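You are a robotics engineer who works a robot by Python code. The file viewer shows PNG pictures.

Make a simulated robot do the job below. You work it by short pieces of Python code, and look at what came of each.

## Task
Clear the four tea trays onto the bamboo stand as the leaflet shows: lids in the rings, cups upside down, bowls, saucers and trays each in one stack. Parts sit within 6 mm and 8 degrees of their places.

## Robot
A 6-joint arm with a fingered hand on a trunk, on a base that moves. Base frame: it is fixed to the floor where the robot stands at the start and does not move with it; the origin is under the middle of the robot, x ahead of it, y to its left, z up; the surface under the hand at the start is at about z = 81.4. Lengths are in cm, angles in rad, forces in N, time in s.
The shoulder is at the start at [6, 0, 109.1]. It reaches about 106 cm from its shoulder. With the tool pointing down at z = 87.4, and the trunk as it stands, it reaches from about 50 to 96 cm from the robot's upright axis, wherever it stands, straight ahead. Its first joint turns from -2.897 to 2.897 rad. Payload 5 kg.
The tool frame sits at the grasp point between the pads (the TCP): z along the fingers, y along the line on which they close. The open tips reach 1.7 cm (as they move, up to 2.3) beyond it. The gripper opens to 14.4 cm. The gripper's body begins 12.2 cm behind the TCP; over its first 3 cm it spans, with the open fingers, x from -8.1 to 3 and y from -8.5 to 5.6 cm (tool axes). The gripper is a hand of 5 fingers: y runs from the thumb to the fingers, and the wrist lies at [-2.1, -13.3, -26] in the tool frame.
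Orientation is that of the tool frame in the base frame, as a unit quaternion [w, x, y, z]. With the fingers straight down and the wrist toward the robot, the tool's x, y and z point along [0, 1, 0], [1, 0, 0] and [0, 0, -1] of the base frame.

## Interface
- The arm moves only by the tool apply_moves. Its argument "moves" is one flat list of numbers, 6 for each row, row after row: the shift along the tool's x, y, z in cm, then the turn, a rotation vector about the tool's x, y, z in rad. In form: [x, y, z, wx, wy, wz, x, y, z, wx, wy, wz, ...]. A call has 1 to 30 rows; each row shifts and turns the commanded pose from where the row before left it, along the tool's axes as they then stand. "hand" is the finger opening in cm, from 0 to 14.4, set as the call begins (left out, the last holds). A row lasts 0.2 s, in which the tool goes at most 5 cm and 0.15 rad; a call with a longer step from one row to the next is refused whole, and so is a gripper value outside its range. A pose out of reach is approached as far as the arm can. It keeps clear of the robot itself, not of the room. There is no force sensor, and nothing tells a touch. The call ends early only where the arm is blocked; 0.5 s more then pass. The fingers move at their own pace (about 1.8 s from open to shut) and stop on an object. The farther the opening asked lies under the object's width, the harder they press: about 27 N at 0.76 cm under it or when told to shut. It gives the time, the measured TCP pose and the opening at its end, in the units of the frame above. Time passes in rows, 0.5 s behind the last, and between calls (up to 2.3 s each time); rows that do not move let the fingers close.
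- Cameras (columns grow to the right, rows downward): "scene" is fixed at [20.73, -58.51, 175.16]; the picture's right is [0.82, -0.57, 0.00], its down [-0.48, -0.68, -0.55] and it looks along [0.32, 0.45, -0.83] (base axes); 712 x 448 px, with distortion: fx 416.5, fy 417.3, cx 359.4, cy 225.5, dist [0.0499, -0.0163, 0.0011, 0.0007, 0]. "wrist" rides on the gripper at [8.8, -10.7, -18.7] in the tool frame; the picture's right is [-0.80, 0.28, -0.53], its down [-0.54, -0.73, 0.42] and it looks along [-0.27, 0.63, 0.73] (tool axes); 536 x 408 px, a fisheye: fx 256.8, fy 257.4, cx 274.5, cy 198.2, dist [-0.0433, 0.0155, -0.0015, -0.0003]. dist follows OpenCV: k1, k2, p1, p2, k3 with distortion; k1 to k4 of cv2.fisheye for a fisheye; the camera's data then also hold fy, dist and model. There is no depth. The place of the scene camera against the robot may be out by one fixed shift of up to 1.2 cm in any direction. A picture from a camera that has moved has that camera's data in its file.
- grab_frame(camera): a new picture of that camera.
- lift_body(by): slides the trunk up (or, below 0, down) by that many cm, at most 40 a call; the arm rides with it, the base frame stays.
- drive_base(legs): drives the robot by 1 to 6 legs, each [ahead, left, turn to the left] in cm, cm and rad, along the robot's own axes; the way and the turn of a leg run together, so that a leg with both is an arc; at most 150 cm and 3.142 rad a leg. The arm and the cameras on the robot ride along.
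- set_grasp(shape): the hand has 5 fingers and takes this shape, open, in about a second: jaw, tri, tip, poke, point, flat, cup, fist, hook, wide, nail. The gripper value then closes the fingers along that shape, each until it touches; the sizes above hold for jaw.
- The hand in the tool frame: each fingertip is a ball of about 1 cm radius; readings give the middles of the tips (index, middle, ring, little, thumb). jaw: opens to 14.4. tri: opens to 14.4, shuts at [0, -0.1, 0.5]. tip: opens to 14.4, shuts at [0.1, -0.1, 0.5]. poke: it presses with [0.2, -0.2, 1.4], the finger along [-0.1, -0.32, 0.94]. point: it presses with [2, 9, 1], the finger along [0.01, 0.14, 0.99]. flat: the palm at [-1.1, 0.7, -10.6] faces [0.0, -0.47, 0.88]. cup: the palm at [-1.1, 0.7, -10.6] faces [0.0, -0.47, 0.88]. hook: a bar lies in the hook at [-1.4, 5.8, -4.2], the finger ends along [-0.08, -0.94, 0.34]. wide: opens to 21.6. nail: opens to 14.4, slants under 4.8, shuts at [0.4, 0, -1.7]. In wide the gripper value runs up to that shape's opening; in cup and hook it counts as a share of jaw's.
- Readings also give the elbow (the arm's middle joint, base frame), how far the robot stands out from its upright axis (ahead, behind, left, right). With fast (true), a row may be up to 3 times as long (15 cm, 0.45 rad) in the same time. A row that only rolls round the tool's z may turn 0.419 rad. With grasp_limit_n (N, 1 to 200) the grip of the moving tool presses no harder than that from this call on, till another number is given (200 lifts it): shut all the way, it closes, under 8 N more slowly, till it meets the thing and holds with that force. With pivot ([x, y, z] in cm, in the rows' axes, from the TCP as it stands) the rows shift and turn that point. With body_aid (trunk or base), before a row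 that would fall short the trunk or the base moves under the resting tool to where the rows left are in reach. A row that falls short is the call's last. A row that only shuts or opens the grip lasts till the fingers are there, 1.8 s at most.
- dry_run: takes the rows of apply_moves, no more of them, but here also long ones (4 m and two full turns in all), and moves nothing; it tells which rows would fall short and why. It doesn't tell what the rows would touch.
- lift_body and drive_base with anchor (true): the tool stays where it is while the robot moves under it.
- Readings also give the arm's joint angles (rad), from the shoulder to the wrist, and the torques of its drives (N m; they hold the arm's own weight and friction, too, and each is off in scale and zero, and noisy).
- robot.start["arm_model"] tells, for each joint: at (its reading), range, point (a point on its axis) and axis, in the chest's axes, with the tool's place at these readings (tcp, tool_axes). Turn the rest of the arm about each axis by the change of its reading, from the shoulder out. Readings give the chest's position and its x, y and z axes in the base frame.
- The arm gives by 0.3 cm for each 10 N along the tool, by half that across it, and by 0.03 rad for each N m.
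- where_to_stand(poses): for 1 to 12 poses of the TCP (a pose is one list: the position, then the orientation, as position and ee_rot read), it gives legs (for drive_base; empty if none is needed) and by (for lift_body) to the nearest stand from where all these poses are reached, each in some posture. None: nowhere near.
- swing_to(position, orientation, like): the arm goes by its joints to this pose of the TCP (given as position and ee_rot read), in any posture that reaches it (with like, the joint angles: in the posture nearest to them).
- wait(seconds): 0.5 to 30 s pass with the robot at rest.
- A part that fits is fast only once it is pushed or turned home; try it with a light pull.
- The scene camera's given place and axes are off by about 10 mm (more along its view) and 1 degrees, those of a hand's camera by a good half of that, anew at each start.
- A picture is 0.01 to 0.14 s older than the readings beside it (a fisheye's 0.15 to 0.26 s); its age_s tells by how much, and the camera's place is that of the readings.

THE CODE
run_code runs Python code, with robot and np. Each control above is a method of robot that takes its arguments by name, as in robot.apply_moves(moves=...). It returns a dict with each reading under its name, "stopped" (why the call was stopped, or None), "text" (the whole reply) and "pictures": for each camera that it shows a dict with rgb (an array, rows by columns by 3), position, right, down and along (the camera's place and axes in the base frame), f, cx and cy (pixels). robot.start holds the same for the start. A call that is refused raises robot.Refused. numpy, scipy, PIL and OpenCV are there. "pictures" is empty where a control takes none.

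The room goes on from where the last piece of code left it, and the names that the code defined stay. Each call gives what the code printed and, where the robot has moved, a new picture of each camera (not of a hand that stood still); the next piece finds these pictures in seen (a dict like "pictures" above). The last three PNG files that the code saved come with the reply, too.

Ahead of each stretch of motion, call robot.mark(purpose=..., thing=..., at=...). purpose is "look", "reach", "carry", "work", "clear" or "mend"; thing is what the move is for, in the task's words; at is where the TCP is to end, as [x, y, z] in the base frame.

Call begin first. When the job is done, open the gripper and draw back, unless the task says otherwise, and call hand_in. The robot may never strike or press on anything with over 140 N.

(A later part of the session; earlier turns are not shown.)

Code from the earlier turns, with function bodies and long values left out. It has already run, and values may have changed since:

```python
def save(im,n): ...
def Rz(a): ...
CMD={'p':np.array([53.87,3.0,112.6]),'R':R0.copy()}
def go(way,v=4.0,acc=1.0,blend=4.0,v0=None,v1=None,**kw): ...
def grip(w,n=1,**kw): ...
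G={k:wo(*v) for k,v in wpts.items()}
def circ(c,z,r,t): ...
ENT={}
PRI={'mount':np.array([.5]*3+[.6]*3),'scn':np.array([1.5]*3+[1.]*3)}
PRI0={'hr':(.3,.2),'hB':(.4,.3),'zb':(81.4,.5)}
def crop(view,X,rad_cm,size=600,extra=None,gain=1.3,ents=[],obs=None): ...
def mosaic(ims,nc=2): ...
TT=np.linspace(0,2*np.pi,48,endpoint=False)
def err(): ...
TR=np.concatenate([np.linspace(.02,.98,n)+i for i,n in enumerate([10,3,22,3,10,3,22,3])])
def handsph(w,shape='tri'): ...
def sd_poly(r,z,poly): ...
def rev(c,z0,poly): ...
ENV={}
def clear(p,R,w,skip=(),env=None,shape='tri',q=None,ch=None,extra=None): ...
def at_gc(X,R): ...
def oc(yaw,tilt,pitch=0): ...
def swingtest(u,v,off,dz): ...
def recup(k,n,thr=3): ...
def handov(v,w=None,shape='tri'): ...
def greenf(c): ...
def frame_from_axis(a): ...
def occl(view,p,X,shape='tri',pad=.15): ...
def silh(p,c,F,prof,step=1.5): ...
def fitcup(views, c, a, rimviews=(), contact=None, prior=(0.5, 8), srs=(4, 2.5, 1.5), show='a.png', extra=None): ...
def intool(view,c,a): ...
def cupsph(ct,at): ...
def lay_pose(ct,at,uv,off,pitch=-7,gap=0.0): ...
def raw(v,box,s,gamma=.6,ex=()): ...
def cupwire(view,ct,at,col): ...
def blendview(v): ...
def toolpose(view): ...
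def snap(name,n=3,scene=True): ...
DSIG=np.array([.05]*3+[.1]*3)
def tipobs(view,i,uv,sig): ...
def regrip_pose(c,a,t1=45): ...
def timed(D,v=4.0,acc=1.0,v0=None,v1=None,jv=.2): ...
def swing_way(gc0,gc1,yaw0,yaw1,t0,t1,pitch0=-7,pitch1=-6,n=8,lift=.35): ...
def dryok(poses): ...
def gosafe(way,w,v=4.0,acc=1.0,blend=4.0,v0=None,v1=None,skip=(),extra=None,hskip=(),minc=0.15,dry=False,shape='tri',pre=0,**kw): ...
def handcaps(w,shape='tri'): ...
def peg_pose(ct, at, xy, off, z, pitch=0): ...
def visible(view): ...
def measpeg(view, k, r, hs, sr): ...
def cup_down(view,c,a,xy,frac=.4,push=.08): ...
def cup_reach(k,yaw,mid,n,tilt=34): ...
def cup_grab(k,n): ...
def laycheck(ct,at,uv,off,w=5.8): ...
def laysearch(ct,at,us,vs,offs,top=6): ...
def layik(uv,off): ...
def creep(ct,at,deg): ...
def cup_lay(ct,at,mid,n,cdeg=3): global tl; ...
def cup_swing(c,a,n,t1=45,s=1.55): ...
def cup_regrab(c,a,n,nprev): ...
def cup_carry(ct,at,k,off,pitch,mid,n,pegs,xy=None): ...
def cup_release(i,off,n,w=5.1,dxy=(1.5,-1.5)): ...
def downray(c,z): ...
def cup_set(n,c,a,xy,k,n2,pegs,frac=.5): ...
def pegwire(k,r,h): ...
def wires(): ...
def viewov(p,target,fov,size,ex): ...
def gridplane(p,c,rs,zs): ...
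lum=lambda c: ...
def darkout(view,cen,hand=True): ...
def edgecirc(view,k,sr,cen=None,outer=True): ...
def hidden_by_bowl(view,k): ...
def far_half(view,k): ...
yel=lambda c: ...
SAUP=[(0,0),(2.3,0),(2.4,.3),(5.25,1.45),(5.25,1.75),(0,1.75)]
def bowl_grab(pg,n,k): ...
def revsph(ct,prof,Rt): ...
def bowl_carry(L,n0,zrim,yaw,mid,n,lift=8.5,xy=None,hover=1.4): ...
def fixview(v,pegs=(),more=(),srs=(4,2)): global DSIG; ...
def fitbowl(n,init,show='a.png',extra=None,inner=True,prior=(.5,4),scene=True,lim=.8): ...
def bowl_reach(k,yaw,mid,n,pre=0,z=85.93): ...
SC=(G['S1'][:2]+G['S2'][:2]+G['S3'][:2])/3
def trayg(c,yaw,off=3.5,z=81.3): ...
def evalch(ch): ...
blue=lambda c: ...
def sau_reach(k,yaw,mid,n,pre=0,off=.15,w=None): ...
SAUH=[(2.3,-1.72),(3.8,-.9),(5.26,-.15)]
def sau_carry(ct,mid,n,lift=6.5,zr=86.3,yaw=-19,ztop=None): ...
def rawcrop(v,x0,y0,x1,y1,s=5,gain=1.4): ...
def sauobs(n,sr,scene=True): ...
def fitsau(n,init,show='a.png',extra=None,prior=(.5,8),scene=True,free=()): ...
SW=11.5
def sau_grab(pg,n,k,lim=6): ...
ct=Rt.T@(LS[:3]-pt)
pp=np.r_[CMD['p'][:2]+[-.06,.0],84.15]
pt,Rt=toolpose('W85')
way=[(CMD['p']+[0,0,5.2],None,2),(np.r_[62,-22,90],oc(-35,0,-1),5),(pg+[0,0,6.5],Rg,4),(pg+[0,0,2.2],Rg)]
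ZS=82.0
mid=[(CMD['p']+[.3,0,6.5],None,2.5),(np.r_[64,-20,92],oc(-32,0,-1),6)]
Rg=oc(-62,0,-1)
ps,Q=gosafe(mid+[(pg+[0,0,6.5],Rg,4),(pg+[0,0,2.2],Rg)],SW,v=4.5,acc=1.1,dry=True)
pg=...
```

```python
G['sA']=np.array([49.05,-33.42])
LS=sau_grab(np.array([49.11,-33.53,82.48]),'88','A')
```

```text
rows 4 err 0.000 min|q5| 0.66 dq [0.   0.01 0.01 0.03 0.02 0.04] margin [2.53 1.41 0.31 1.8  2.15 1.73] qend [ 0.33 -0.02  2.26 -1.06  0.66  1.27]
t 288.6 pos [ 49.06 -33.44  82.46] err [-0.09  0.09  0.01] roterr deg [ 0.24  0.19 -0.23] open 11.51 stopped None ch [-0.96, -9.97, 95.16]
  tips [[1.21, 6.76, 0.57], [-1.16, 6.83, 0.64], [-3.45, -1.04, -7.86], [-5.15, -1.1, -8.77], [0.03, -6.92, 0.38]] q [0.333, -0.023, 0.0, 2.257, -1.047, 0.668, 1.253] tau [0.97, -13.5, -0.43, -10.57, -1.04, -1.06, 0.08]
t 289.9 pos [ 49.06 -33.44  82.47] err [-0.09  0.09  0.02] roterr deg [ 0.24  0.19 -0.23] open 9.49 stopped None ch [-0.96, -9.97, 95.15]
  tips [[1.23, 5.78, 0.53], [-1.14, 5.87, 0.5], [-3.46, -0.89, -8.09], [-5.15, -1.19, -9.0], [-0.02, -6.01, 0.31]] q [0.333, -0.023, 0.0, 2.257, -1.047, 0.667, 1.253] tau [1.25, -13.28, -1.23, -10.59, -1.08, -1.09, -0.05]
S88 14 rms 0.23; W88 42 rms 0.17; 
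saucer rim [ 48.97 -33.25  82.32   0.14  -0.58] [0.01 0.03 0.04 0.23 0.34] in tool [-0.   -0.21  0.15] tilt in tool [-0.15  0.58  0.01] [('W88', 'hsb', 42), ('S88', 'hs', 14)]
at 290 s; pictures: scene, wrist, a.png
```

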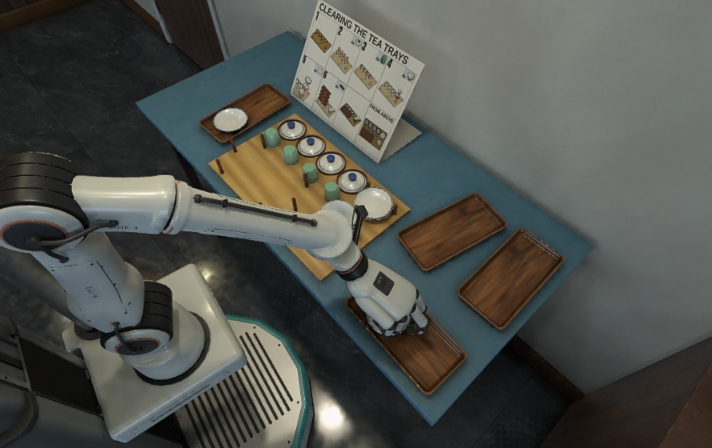

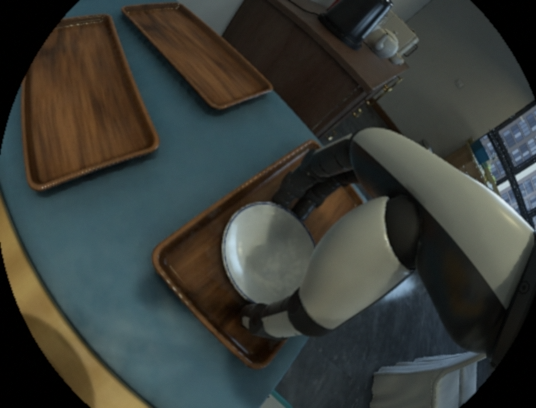

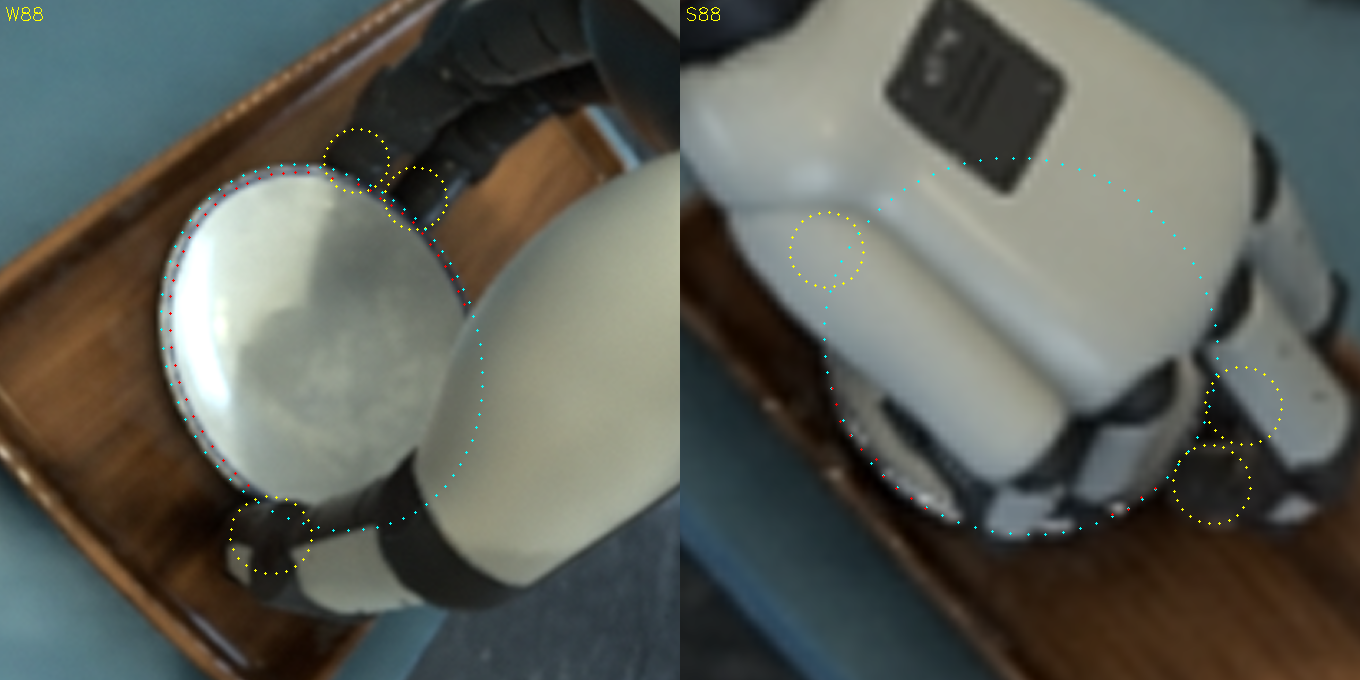

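```python
ct=np.array([-.01,-.15,.08])
def sau_carry(ct,mid,n,lift=6.5,zr=86.6,yaw=-19,ztop=None,dx=0,dry=False):
    Rp=oc(yaw,0,-1); pp=np.r_[SC,zr]-Rp@ct
    robot.mark(purpose='carry',thing='saucer',at=(pp-[0,0,2]).tolist())
    way=[(CMD['p']+[0,0,lift],None,3)]+mid+[(np.r_[pp[:2]+[dx,0],ztop or max(CMD['p'][2]+lift,zr+2.5)],Rp,2),(pp,Rp)]
    gosafe(way,9.9,v=3.6,acc=.7,extra=revsph(ct,SAUH,Rp),minc=.7,dry=dry)
    if dry: return
    snap(n,4); fixview('W'+n,pegs=()); pt,Rt=toolpose('W'+n)
    return fitsau(n,pt+Rt@ct,extra=[(circ(SC,85.2,5.55,TT),(255,0,255))],prior=(.3,6))
LS2=sau_carry(ct,[(np.r_[64,-20,91],oc(-32,0,-1),6)],'89',lift=6.0,ztop=90.3,dx=.4)
```

```text
rows 16 err 0.000 min|q5| 0.59 dq [0.06 0.04 0.06 0.05 0.04 0.09] margin [2.53 1.37 0.31 1.81 2.08 1.75] qend [-0.13  0.12  1.98 -0.75  0.59  0.76]
clear [0.75, 2.0, 3.84, 5.22, 5.58, 5.99, 6.3, 5.15, 4.12, 2.94, 1.76, 1.45, 1.91, 1.69, 1.47, 1.12] (0.75, 'yA', 'thumb')
held  [0.61, 1.86, 3.79, 5.56, 5.4, 5.83, 6.29, 6.75, 6.34, 5.11, 3.82, 3.15, 3.17, 2.78, 1.54, 0.98] (0.61, 'yA')
t 293.7 pos [63.94 -6.71 86.55] err [ 0.04  0.11 -0.13] roterr deg [0.15 0.4  0.13] open 9.33 stopped None ch [-0.93, -9.92, 95.16]
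  tips [[1.32, 5.78, 0.49], [-1.26, 5.74, 0.46], [-3.57, -0.61, -9.33], [-5.29, -0.7, -9.98], [-0.02, -6.01, 0.31]] q [-0.122, 0.12, 0.0, 1.976, -0.73, 0.59, 0.735] tau [1.38, -18.15, -0.55, -11.75, -0.71, -2.05, 0.0]
W89 119 rms 0.24; 
W89 [ 0.01  0.04 -0.05  0.07  0.19  0.04] tool shift [-0.04 -0.05  0.08] [('T2', 4), ('C1C2', 13), ('C2C3', 1), ('L2', 5), ('L3', 48), ('L4', 48)]
S89 26 rms 0.56; W89 45 rms 0.22; 
saucer rim [63.78 -6.65 86.69 -0.51  0.7 ] [0.02 0.01 0.03 0.24 0.23] in tool [ 0.06 -0.14 -0.05] tilt in tool [ 0.5  -0.72 -0.01] [('W89', 'hsb', 45), ('S89', 'hs', 23), ('S89', 'hsb', 3)]
at 294 s; pictures: scene, wrist, a.png
```

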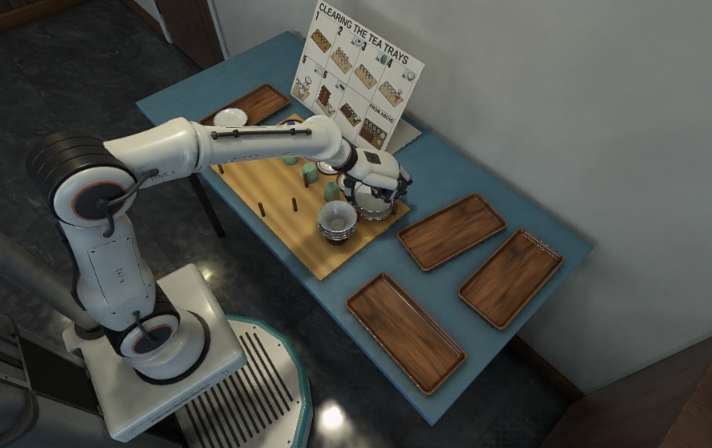

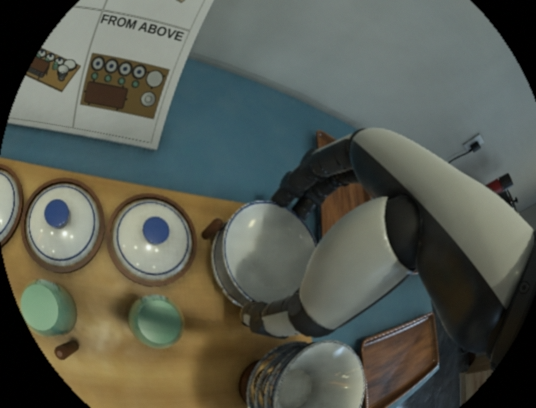

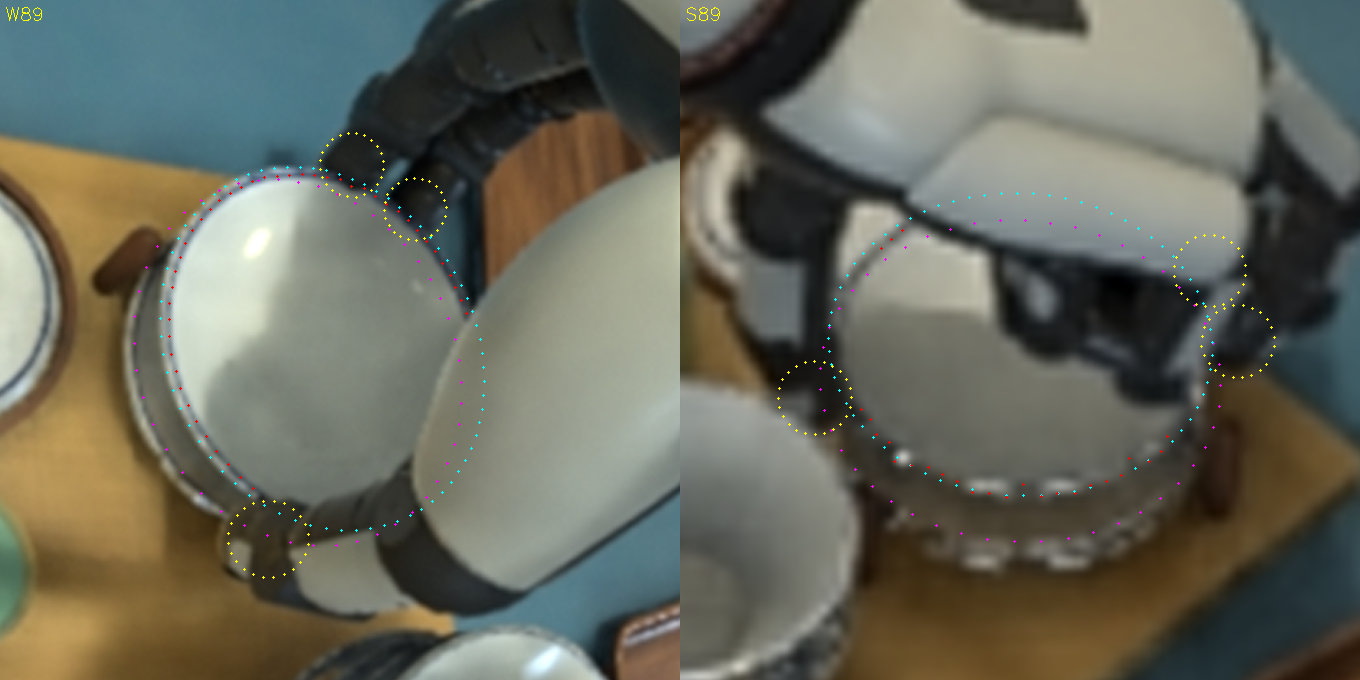

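```python
pp=np.r_[CMD['p'][:2]+[-.02,-.05],84.75]
go([(pp,None)],v=1.0,acc=.5)
assert abs(err()[2])<.3
robot.mark(purpose='clear',thing='saucer',at=(CMD['p']+[0,0,6]).tolist())
grip(11.4,1)
snap('90',4); fixview('W90',pegs=())
LS4=fitsau('90',np.r_[SC,84.45,0,0],extra=[(circ(SC,83.2,5.26,TT),(255,0,255))],prior=(.3,2))
ENV['sst3']=rev(SC,82.75,SAUP)
def wallclear(k,p,R,w):
    P,r,N=handsph(w); X=p+P@R.T; cc=G['y'+k]; l=(X-np.r_[cc[:2],0])@Rz(cc[2]); d=np.abs(l[:,:2])-[12.2,5.1]
    o=np.linalg.norm(np.maximum(d,0),axis=1)+np.minimum(d.max(1),0)-1.55
    dd=sd_poly(o,X[:,2]-80.1,[(-.9,0),(0,1.5),(0,1.75),(-.5,1.75),(-1.25,.5),(-1.25,0)])-r; N=np.array(N)
    ds=ENV['s'+k](X)-r
    return [round(dd[N=='thumb'].min(),2),round(dd[N!='thumb'].min(),2),round(ds[N=='thumb'].min(),2),round(ds[N!='thumb'].min(),2)]
for yaw in (-25,-20,38,42,46,50):
    for w,off in ((11.2,.1),(11.2,.25),(11.0,.1)):
        R=oc(yaw,0,-1); p=at_gc(np.r_[G['sL'],82.05],R)+R[:,1]*off
        print(yaw,w,off,wallclear('L',p,R,w))
```

```text
rows 4 err 0.000 min|q5| 0.54 dq [0.   0.01 0.01 0.02 0.02 0.03] margin [2.74 1.59 0.56 2.08 2.27 2.18] qend [-0.12  0.14  2.   -0.78  0.54  0.82]
t 294.8 pos [63.82 -6.64 84.87] err [-0.06  0.23  0.12] roterr deg [0.12 0.24 0.13] open 9.61 stopped None ch [-0.93, -9.92, 95.16]
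  tips [[1.2, 5.66, 0.53], [-1.28, 5.74, 0.46], [-3.57, -0.61, -9.33], [-5.29, -0.7, -9.98], [0.1, -5.87, 0.4]] q [-0.124, 0.141, 0.0, 1.998, -0.766, 0.55, 0.801] tau [0.93, -17.74, -1.2, -11.59, -0.71, -1.99, 0.05]
t 296.3 pos [63.78 -6.64 84.81] err [-0.1   0.23  0.06] roterr deg [0.15 0.4  0.13] open 11.51 stopped None ch [-0.93, -9.92, 95.16]
  tips [[1.19, 6.68, 0.53], [-1.25, 6.7, 0.49], [-3.59, -0.87, -8.14], [-5.21, -1.11, -9.02], [0.04, -6.9, 0.48]] q [-0.122, 0.141, 0.0, 2.0, -0.766, 0.548, 0.803] tau [0.83, -18.02, -1.21, -11.22, -0.63, -1.98, -0.1]
W90 110 rms 0.20; 
W90 [0.07 0.03 0.1  0.18 0.1  0.11] tool shift [ 0.1  -0.12 -0.02] [('C1C2', 13), ('C2C3', 1), ('L3', 48), ('L4', 48)]
S90 15 rms 0.52; W90 46 rms 0.14; 
saucer rim [63.68 -6.52 84.93  0.78  1.42] [0.02 0.02 0.05 0.27 0.24] in tool [ 0.18 -0.27 -0.13] tilt in tool [1.6  0.28 0.  ] [('W90', 'hsb', 46), ('S90', 'hs', 15)]
-25 11.2 0.1 [np.float64(0.55), np.float64(-0.03), np.float64(0.35), np.float64(0.56)]
-25 11.2 0.25 [np.float64(0.66), np.float64(-0.1), np.float64(0.2), np.float64(0.71)]
-25 11.0 0.1 [np.float64(0.62), np.float64(0.02), np.float64(0.25), np.float64(0.46)]
-20 11.2 0.1 [np.float64(0.28), np.float64(0.34), np.float64(0.35), np.float64(0.56)]
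-20 11.2 0.25 [np.float64(0.39), np.float64(0.28), np.float64(0.2), np.float64(0.71)]
-20 11.0 0.1 [np.float64(0.35), np.float64(0.39), np.float64(0.25), np.float64(0.46)]
38 11.2 0.1 [np.float64(0.12), np.float64(1.06), np.float64(0.35), np.float64(0.56)]
38 11.2 0.25 [np.float64(0.23), np.float64(1.01), np.float64(0.2), np.float64(0.71)]
38 11.0 0.1 [np.float64(0.2), np.float64(1.1), np.float64(0.25), np.float64(0.46)]
42 11.2 0.1 [np.float64(0.31), np.float64(0.75), np.float64(0.35), np.float64(0.56)]
42 11.2 0.25 [np.float64(0.43), np.float64(0.69), np.float64(0.2), np.float64(0.71)]
42 11.0 0.1 [np.float64(0.39), np.float64(0.8), np.float64(0.25), np.float64(0.46)]
46 11.2 0.1 [np.float64(0.53), np.float64(0.46), np.float64(0.35), np.float64(0.56)]
46 11.2 0.25 [np.float64(0.64), np.float64(0.38), np.float64(0.2), np.float64(0.71)]
46 11.0 0.1 [np.float64(0.6), np.float64(0.51), np.float64(0.25), np.float64(0.46)]
50 11.2 0.1 [np.float64(0.43), np.float64(0.18), np.float64(0.35), np.float64(0.56)]
50 11.2 0.25 [np.float64(0.51), np.float64(0.1), np.float64(0.2), np.float64(0.71)]
50 11.0 0.1 [np.float64(0.49), np.float64(0.24), np.float64(0.25), np.float64(0.46)]
at 296 s; pictures: scene, wrist, a.png
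```

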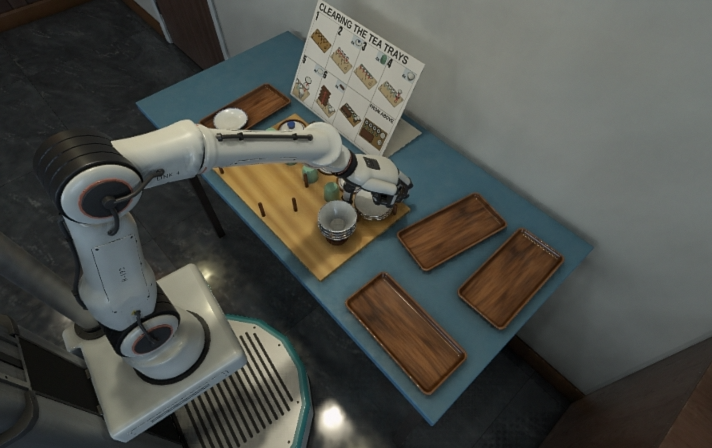

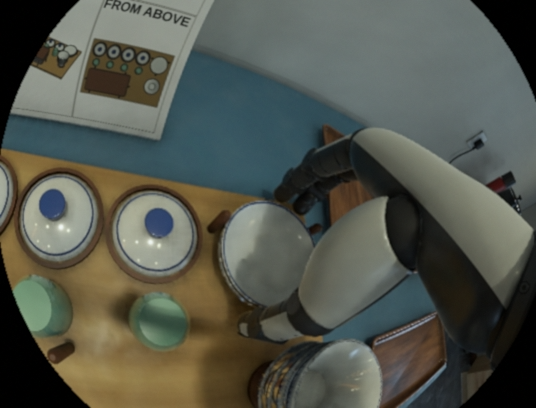

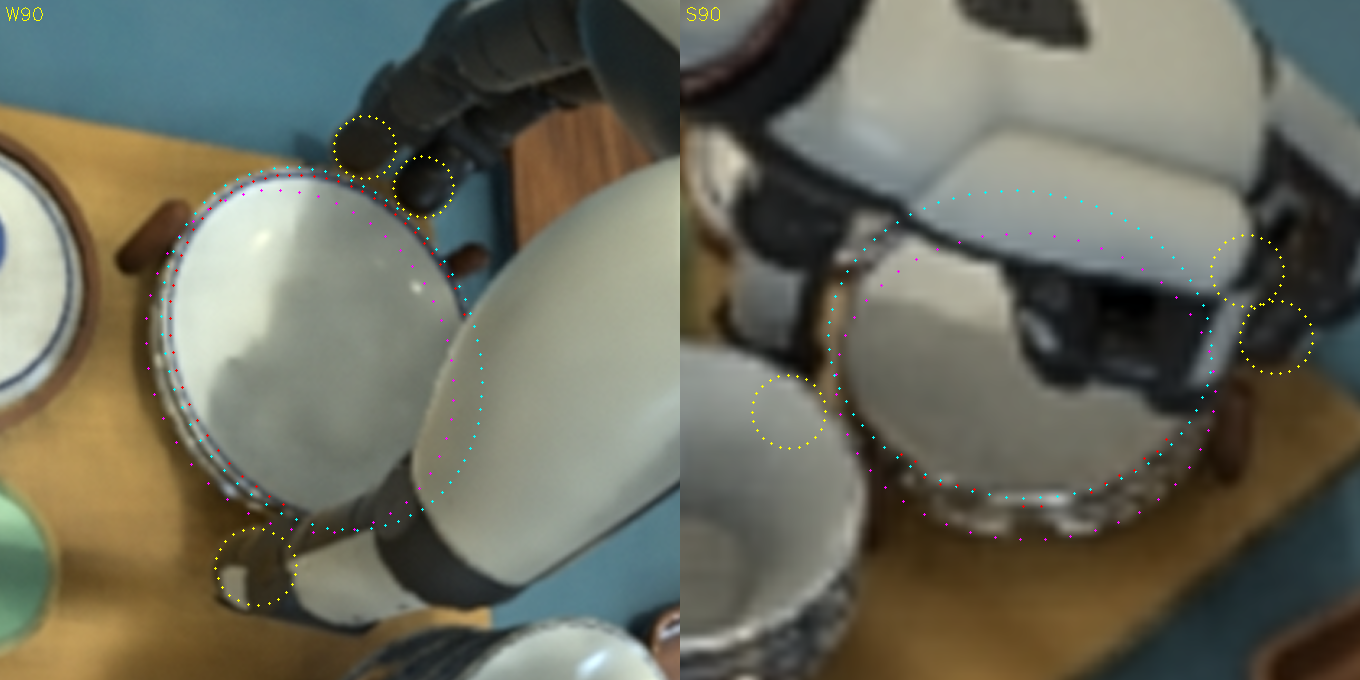

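```python
ZS=82.03
mid=[(CMD['p']+[0,0,6.0],None,3)]
Rg=oc(45,0,-1); pg=at_gc(np.r_[G['sL'],ZS],Rg)+Rg[:,1]*.1
mid=[(CMD['p']+[0,0,6.0],None,3),(np.r_[pg[:2],90.8],Rg,4)]
robot.mark(purpose='reach',thing='saucer',at=pg.tolist())
gosafe(mid+[(pg+[0,0,2.2],Rg)],11.2,v=4.5,acc=1.1,minc=.35)
snap('91',4); fixview('W91',pegs=())
LS=fitsau('91',np.r_[G['sL'],82.31],prior=(.4,.3),extra=[(ENT['yL']['fn'](G,TR),(255,0,255))])
save(mosaic([crop('S91',np.r_[SC,84],8,600,[(circ(SC,z,5.26,TT),(255,0,255)) for z in (83.2,84.6)],gain=1.1),crop('S91',np.r_[SC,84],8,600,[],gain=1.1)]),'b.png')
```

```text
rows 18 err 0.000 min|q5| 0.50 dq [0.07 0.06 0.08 0.05 0.06 0.09] margin [1.94 1.48 0.57 2.1  2.2  2.2 ] qend [-0.92  0.4   1.66 -0.33  0.5   0.17]
clear [0.39, 1.22, 1.82, 3.53, 3.23, 3.04, 2.34, 4.61, 4.88, 5.07, 4.54, 4.53, 2.52, 3.26, 5.71, 3.83, 1.99, 1.24] (0.39, 'sst3', 'thumb')
t 300.9 pos [46.6  45.51 84.9 ] err [-0.06  0.13  0.12] roterr deg [ 0.1   0.25 -0.03] open 11.52 stopped None ch [-0.87, -9.74, 95.12]
  tips [[1.19, 6.68, 0.53], [-1.25, 6.7, 0.49], [-3.58, -1.06, -7.82], [-5.2, -1.25, -8.84], [0.04, -6.9, 0.48]] q [-0.92, 0.391, 0.0, 1.662, -0.318, 0.508, 0.152] tau [1.45, -23.75, -1.24, -12.36, -0.08, -2.89, -0.09]
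W91 14 rms 0.30; 
W91 [ 0.01 -0.03  0.05  0.04 -0.01  0.02] tool shift [ 0.04  0.06 -0.01] [('T6', 7), ('C1C2', 7)]
S91 43 rms 0.46; W91 50 rms 0.23; 
saucer rim [46.65 45.25 82.44 -0.36  0.65] [0.02 0.01 0.03 0.19 0.18] in tool [-0.23 -0.24  2.45] tilt in tool [0.71 0.21 0.01] [('W91', 'hsb', 50), ('S91', 'hs', 43)]
at 301 s; pictures: scene, wrist, a.png, b.png
```

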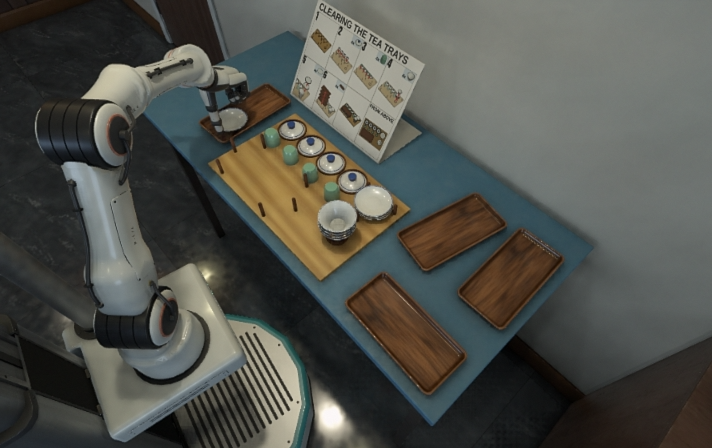

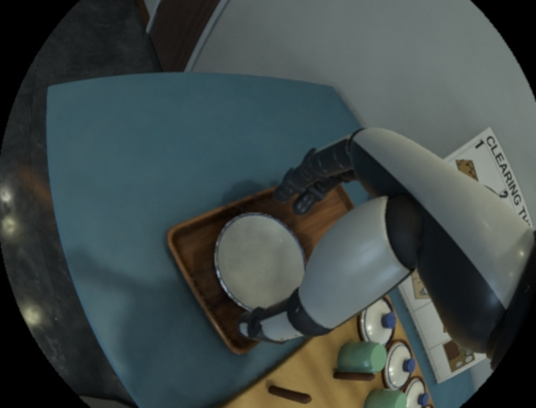

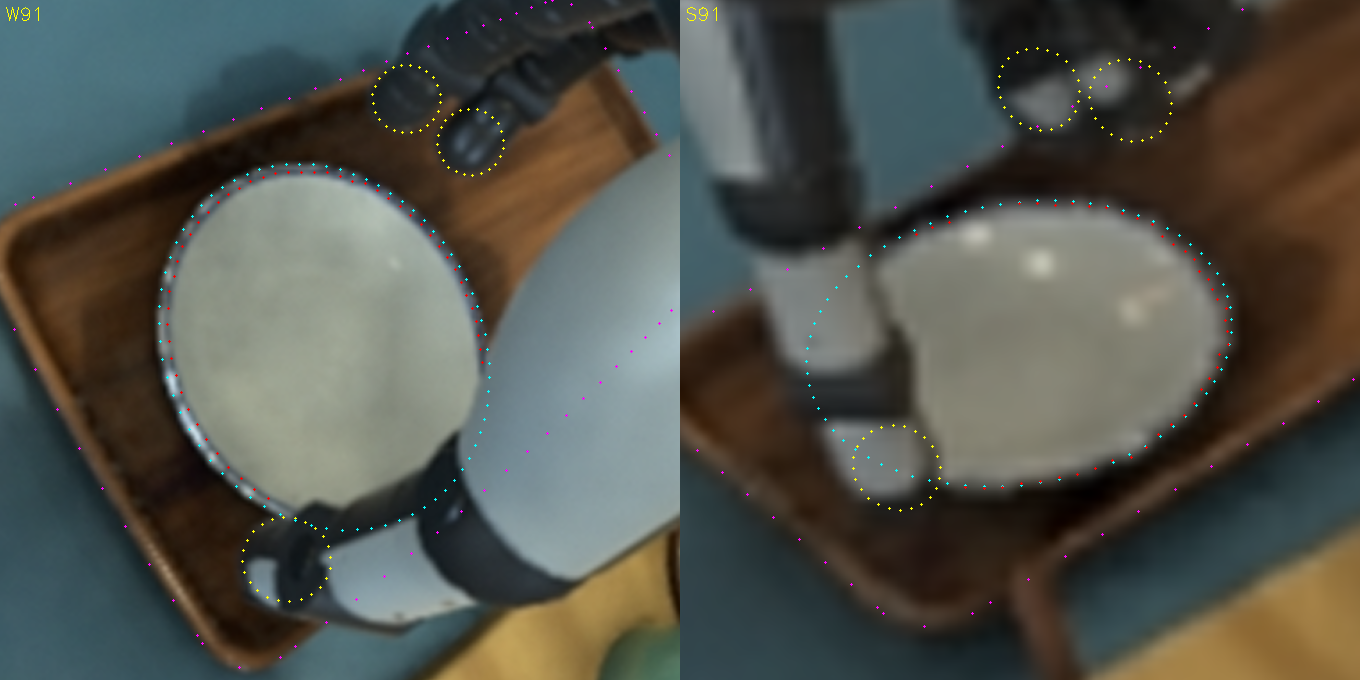

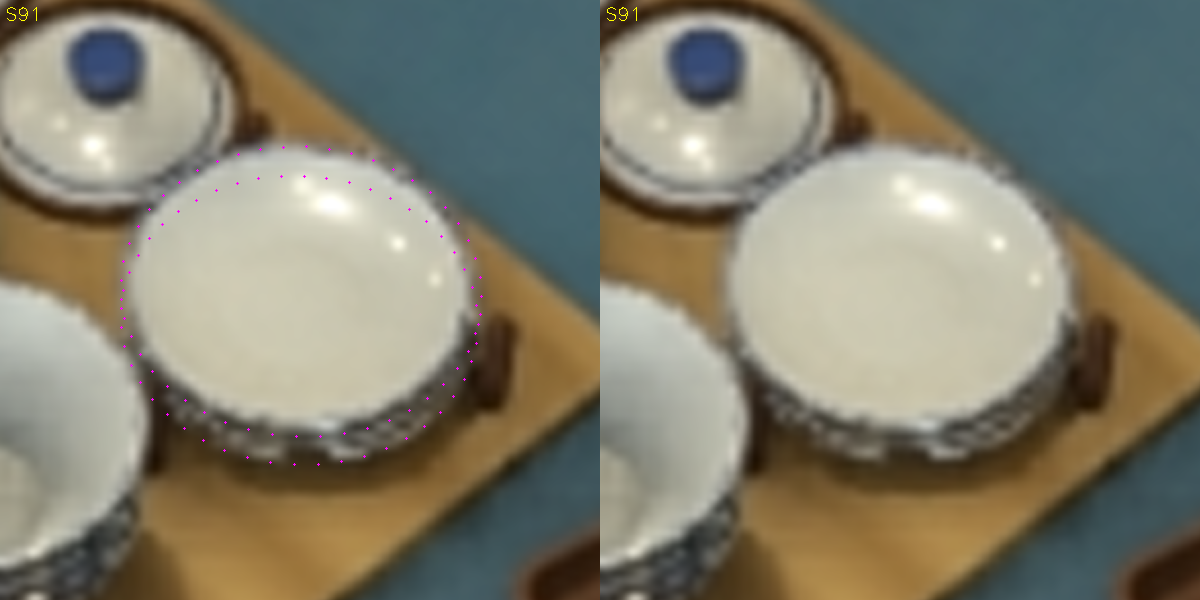

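```python
G['sL']=np.array([46.65,45.25])
pg=np.array([46.68,45.29,82.6])
go([(pg-err()*[.8,.8,.7],None)],v=1.5,acc=.5)
snap('92',2); LS=fitsau('92',np.r_[G['sL'],82.35],prior=(.3,.5),show='b.png')
pt,Rt=toolpose('W92'); ct=Rt.T@(LS[:3]-pt)
assert abs(err()[2])<.25 and -0.05<ct[2]<.42
grip(0.0,1,grasp_limit_n=6)
snap('93'); del ENV['sL']
LS=fitsau('93',np.r_[G['sL'],82.4],prior=(.15,3))
```

```text
rows 4 err 0.000 min|q5| 0.44 dq [0.   0.01 0.01 0.01 0.02 0.02] margin [1.94 1.65 0.87 2.53 2.35 2.8 ] qend [-0.92  0.41  1.7  -0.33  0.44  0.2 ]
t 302.0 pos [46.76 45.27 82.65] err [0.03 0.08 0.13] roterr deg [-0.01  0.29 -0.03] open 11.52 stopped None ch [-0.87, -9.73, 95.12]
  tips [[1.19, 6.68, 0.53], [-1.25, 6.7, 0.49], [-3.58, -1.06, -7.82], [-5.2, -1.25, -8.84], [0.04, -6.9, 0.48]] q [-0.916, 0.412, 0.0, 1.688, -0.319, 0.452, 0.182] tau [0.48, -23.12, -0.23, -11.34, -0.21, -2.78, -0.06]
S92 29 rms 0.23; W92 49 rms 0.30; 
saucer rim [46.47 45.18 82.44 -0.98  1.58] [0.02 0.01 0.03 0.21 0.21] in tool [ 0.12 -0.26  0.2 ] tilt in tool [1.81 0.42 0.01] [('W92', 'hsb', 49), ('S92', 'hs', 29)]
t 303.3 pos [46.73 45.3  82.65] err [0.   0.11 0.13] roterr deg [-0.01  0.29 -0.03] open 9.72 stopped None ch [-0.87, -9.73, 95.11]
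  tips [[1.24, 5.94, 0.62], [-1.2, 5.88, 0.64], [-3.67, -0.95, -8.1], [-5.09, -1.08, -8.98], [0.01, -5.88, 0.4]] q [-0.916, 0.412, 0.0, 1.688, -0.321, 0.452, 0.183] tau [1.46, -24.14, -1.17, -12.13, -0.2, -2.92, -0.07]
S93 28 rms 0.21; W93 45 rms 0.20; 
saucer rim [46.43 45.17 82.59 -0.25  1.4 ] [0.03 0.02 0.04 0.25 0.23] in tool [ 0.1  -0.3   0.05] tilt in tool [1.17 0.81 0.01] [('W93', 'hsb', 45), ('S93', 'hs', 28)]
at 303 s; pictures: scene, wrist, b.png, a.png
```

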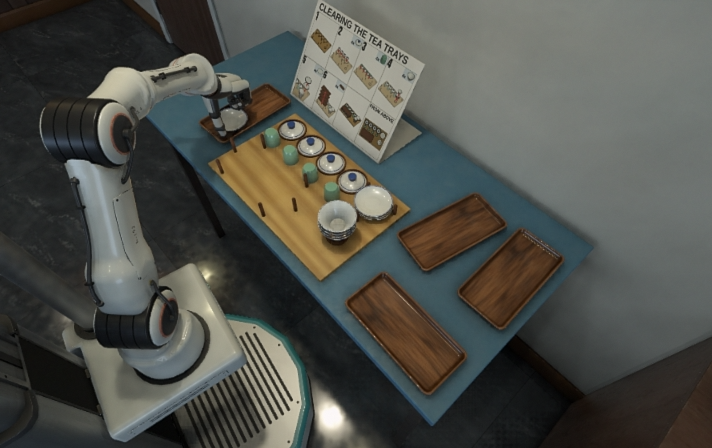

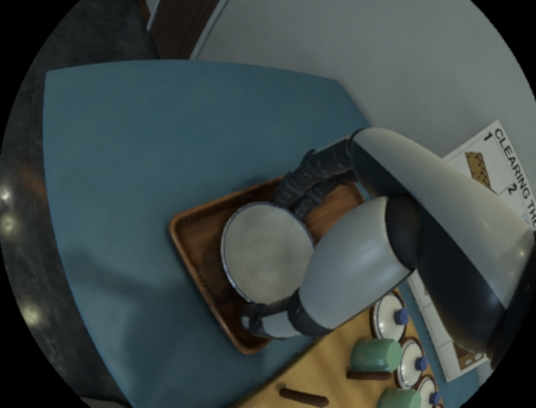

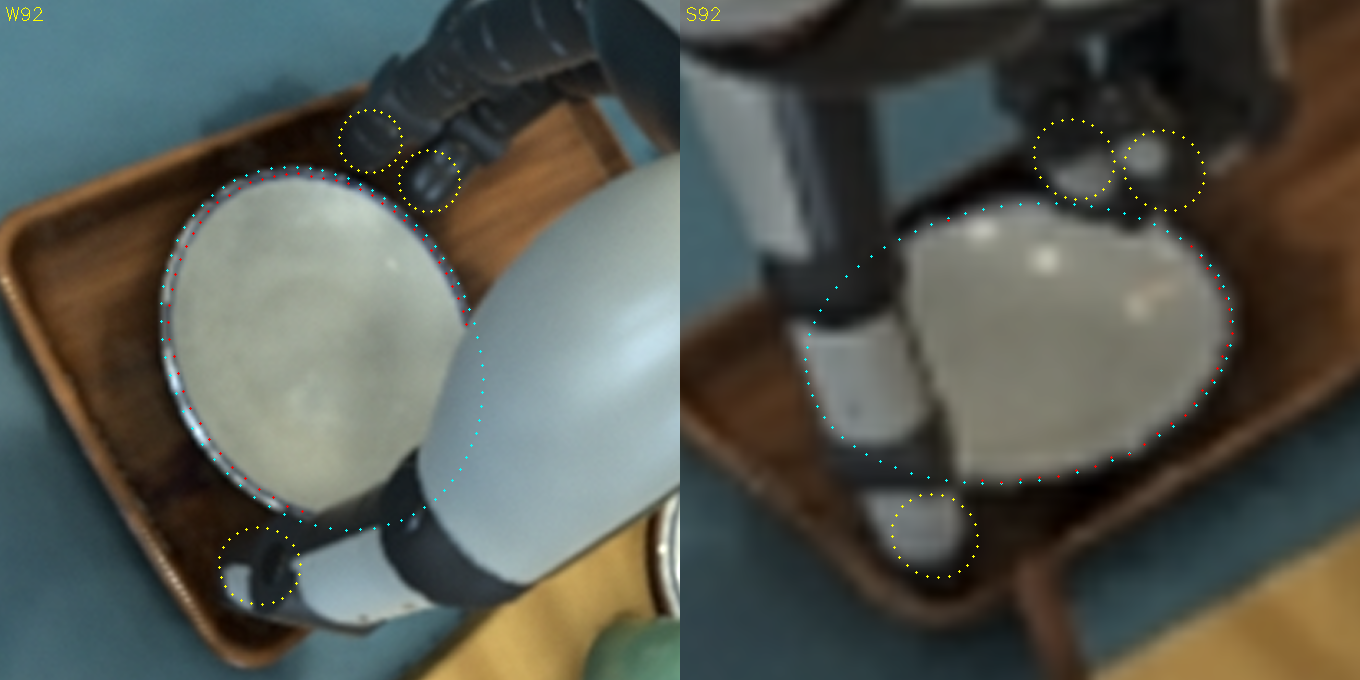

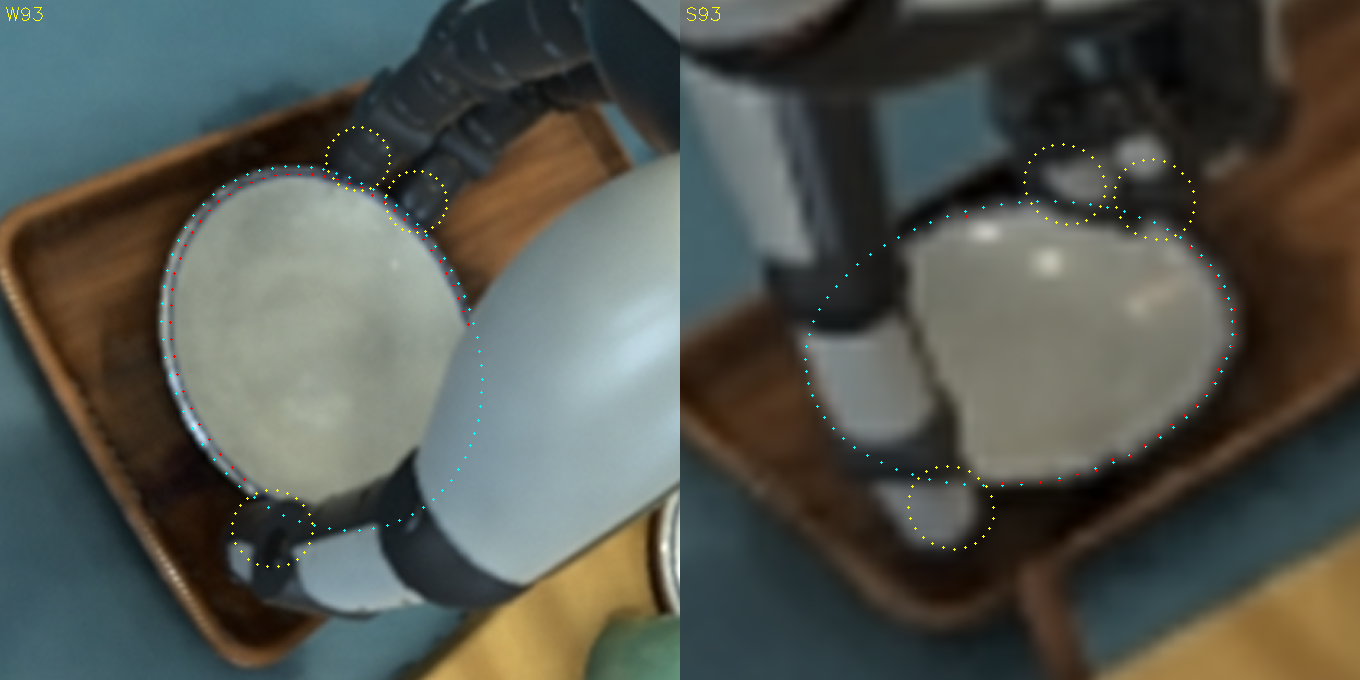

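```python
ct=np.array([.03,-.15,.08]); ENV['sst3']=rev(SC,82.95,SAUP)
LS2=sau_carry(ct,[],'94',lift=8.6,ztop=91.2,zr=87.2)
```

```text
rows 23 err 0.000 min|q5| 0.45 dq [0.06 0.05 0.07 0.04 0.07 0.07] margin [1.94 1.47 0.57 2.13 2.18 2.27] qend [-0.12  0.11  1.98 -0.73  0.6   0.73]
clear [0.83, 1.89, 3.38, 5.73, 5.52, 3.53, 3.04, 4.39, 4.41, 4.77, 5.11, 5.06, 5.16, 3.26, 2.57, 3.73, 3.62, 3.69, 2.95, 2.16, 1.61, 1.48, 1.04] (0.83, 'yL', 'thumb')
held  [0.68, 1.93, 3.86, 6.18, 6.74, 5.33, 4.05, 2.49, 2.39, 2.9, 3.44, 3.44, 3.45, 3.45, 3.46, 3.46, 3.47, 3.46, 2.78, 2.92, 2.59, 1.35, 0.78] (0.68, 'yL')
t 308.3 pos [63.94 -6.82 87.32] err [0.06 0.04 0.04] roterr deg [ 0.13  0.24 -0.12] open 9.57 stopped None ch [-0.9, -10.0, 95.02]
  tips [[1.21, 5.76, 0.61], [-1.18, 5.77, 0.59], [-3.49, -0.79, -9.25], [-5.26, -0.76, -10.06], [0.01, -5.88, 0.4]] q [-0.122, 0.113, 0.0, 1.97, -0.726, 0.606, 0.724] tau [0.55, -18.61, -0.52, -11.63, -0.8, -2.32, -0.07]
W94 122 rms 0.22; 
W94 [ 0.13 -0.01 -0.15  0.01  0.22  0.12] tool shift [-0.06 -0.11  0.22] [('T2', 5), ('C1C2', 13), ('C2C3', 1), ('L2', 7), ('L3', 48), ('L4', 48)]
S94 24 rms 0.47; W94 44 rms 0.26; 
saucer rim [63.86 -6.81 87.35  0.18  0.53] [0.02 0.01 0.03 0.24 0.24] in tool [ 0.09 -0.02  0.18] tilt in tool [ 0.56 -0.01 -0.  ] [('W94', 'hsb', 44), ('S94', 'hs', 20), ('S94', 'hsb', 4)]
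at 308 s; pictures: scene, wrist, a.png
```

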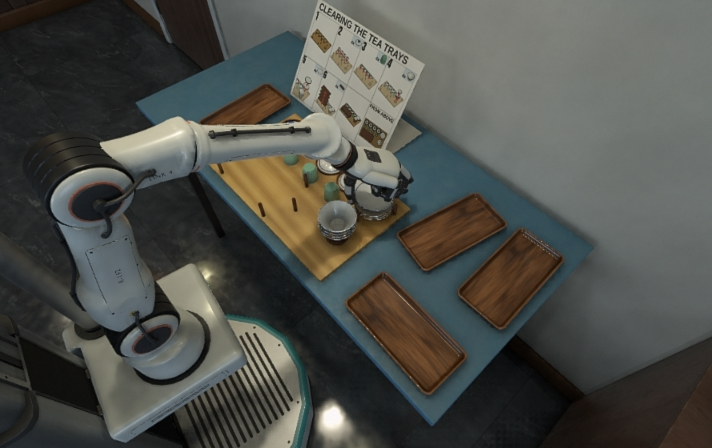

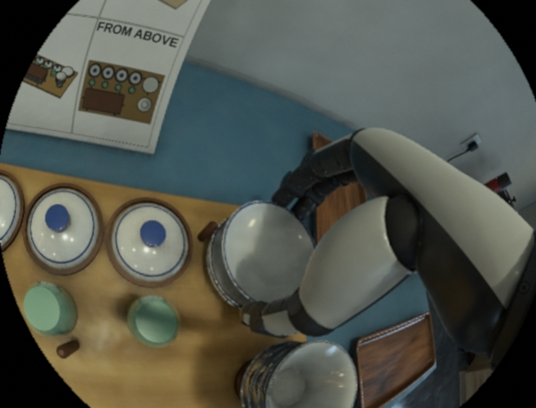

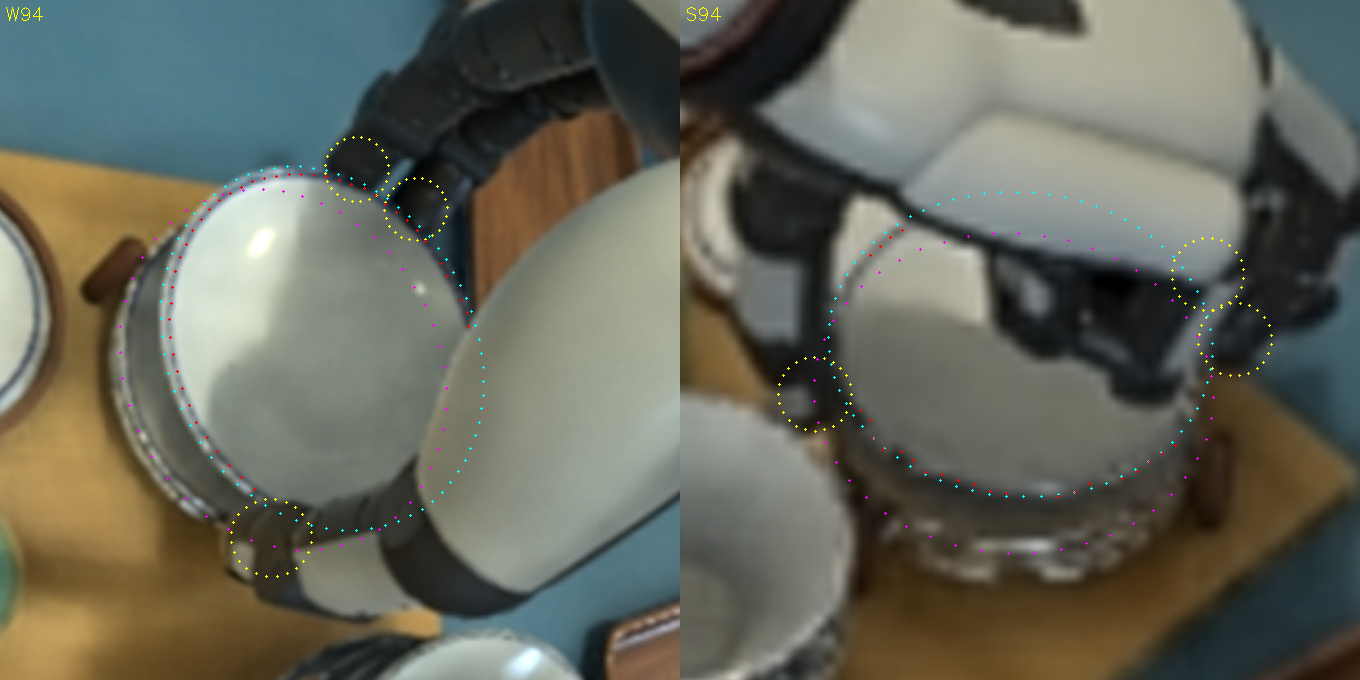

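```python
pp=np.r_[CMD['p'][:2]+[-.03,0.02],85.55]
go([(pp,None)],v=1.0,acc=.5)
assert abs(err()[2])<.3
robot.mark(purpose='clear',thing='saucer',at=(CMD['p']+[0,0,6]).tolist())
grip(11.6,1)
snap('95',4); fixview('W95',pegs=())
LS4=fitsau('95',np.r_[SC,85.5,0,0],extra=[(circ(SC,83.2,5.26,TT),(255,0,255))],prior=(.3,2))
ENV['sst4']=rev(SC,83.7,SAUP)
```

```text
rows 4 err 0.000 min|q5| 0.56 dq [0.   0.01 0.01 0.01 0.01 0.02] margin [2.74 1.58 0.57 2.1  2.26 2.21] qend [-0.13  0.13  1.99 -0.77  0.56  0.79]
t 309.4 pos [63.87 -6.98 85.52] err [ 0.02 -0.14 -0.03] roterr deg [ 0.13  0.24 -0.22] open 9.57 stopped None ch [-0.9, -10.0, 95.02]
  tips [[1.21, 5.76, 0.61], [-1.18, 5.77, 0.59], [-3.49, -0.79, -9.25], [-5.26, -0.76, -10.06], [0.01, -5.88, 0.4]] q [-0.122, 0.133, 0.0, 1.991, -0.757, 0.565, 0.782] tau [1.79, -17.9, -1.39, -11.92, -0.67, -2.16, -0.17]
t 310.9 pos [63.86 -6.98 85.57] err [ 0.01 -0.14  0.02] roterr deg [ 0.13  0.24 -0.22] open 11.53 stopped None ch [-0.91, -10.0, 95.02]
  tips [[1.36, 6.79, 0.63], [-1.22, 6.84, 0.58], [-3.54, -0.98, -8.13], [-5.23, -1.11, -9.16], [-0.03, -7.03, 0.4]] q [-0.122, 0.133, 0.0, 1.991, -0.756, 0.565, 0.782] tau [1.28, -17.41, -1.14, -10.88, -0.67, -2.02, -0.07]
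W95 110 rms 0.21; 
W95 [ 0.    0.02 -0.07  0.15  0.02  0.08] tool shift [0.01 0.04 0.06] [('C1C2', 13), ('C2C3', 1), ('L3', 48), ('L4', 48)]
S95 19 rms 0.53; W95 48 rms 0.18; 
saucer rim [63.85 -6.74 85.43  0.65  0.59] [0.02 0.01 0.03 0.23 0.23] in tool [ 0.14 -0.1   0.22] tilt in tool [0.77 0.42 0.01] [('W95', 'hsb', 48), ('S95', 'hs', 16), ('S95', 'hsb', 3)]
at 311 s; pictures: scene, wrist, a.png
```

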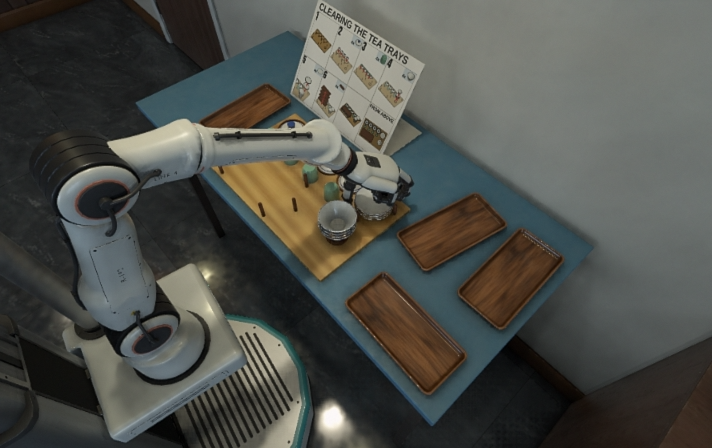

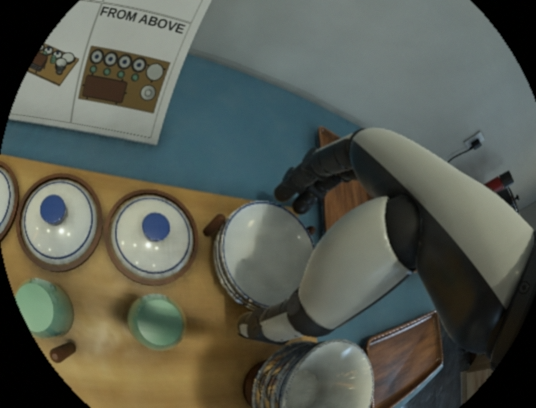

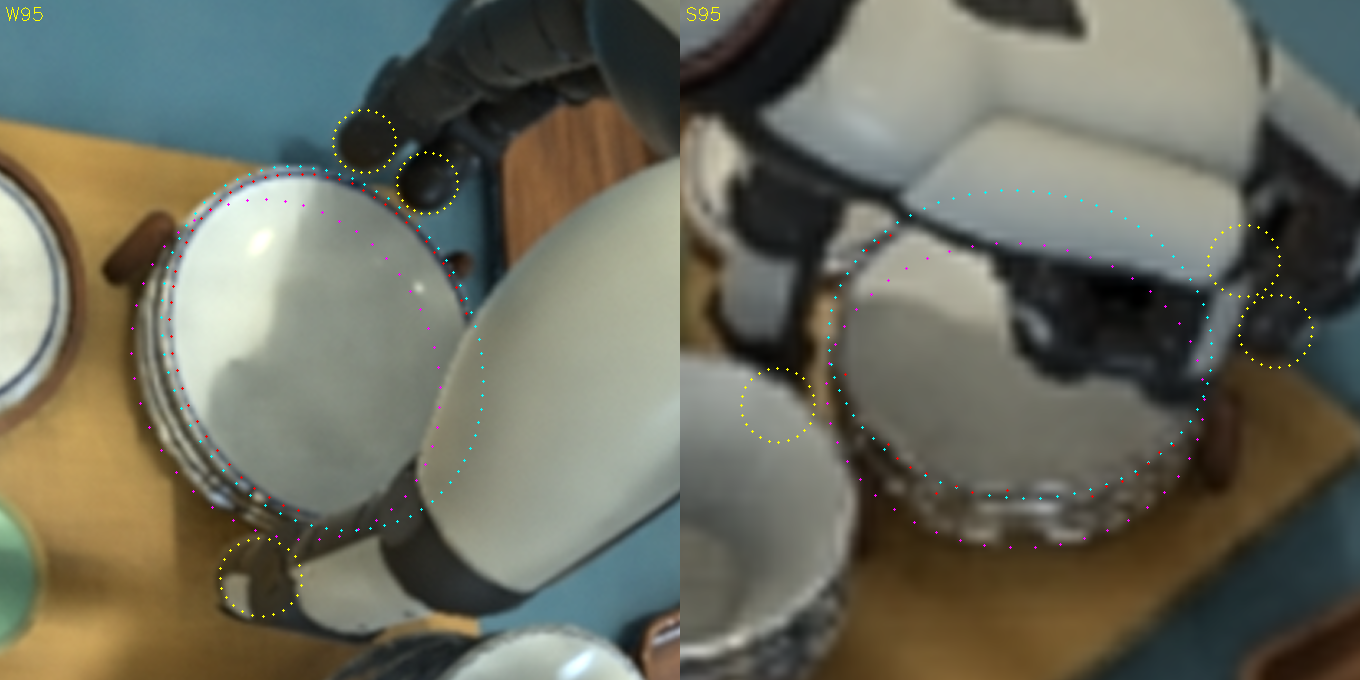

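```python
print(G['tL'],G['tW'],G['tR'],G['zt']); print({k:PRI0[k] for k in PRI0 if k[0] in 'ty' or k=='zt'}, {k:PRI[k] for k in PRI}, DSIG)
save(mosaic([crop('W87',np.r_[G['yB'][:2],81.5],16,680,[],ents=['yB','yC'],gain=1.6),crop('W88',np.r_[G['yA'][:2]+[0,8],81.5],13,680,[],ents=['yA'],gain=1.6),crop('W82',np.r_[G['yB'][:2]+[5,0],81.5],14,680,[],ents=['yB','yC'],gain=1.8),crop('W95',np.r_[G['yA'][:2]+[0,8],81.5],10,680,[],ents=['yA'],gain=1.6)]),'a.png')
```

```text
[27.55] [13.31] [1.57] [81.76]
{} {'mount': array([0.5, 0.5, 0.5, 0.6, 0.6, 0.6]), 'scn': array([1.5, 1.5, 1.5, 1. , 1. , 1. ])} [0.05 0.05 0.05 0.1  0.1  0.1 ]
at 311 s; pictures: a.png
```

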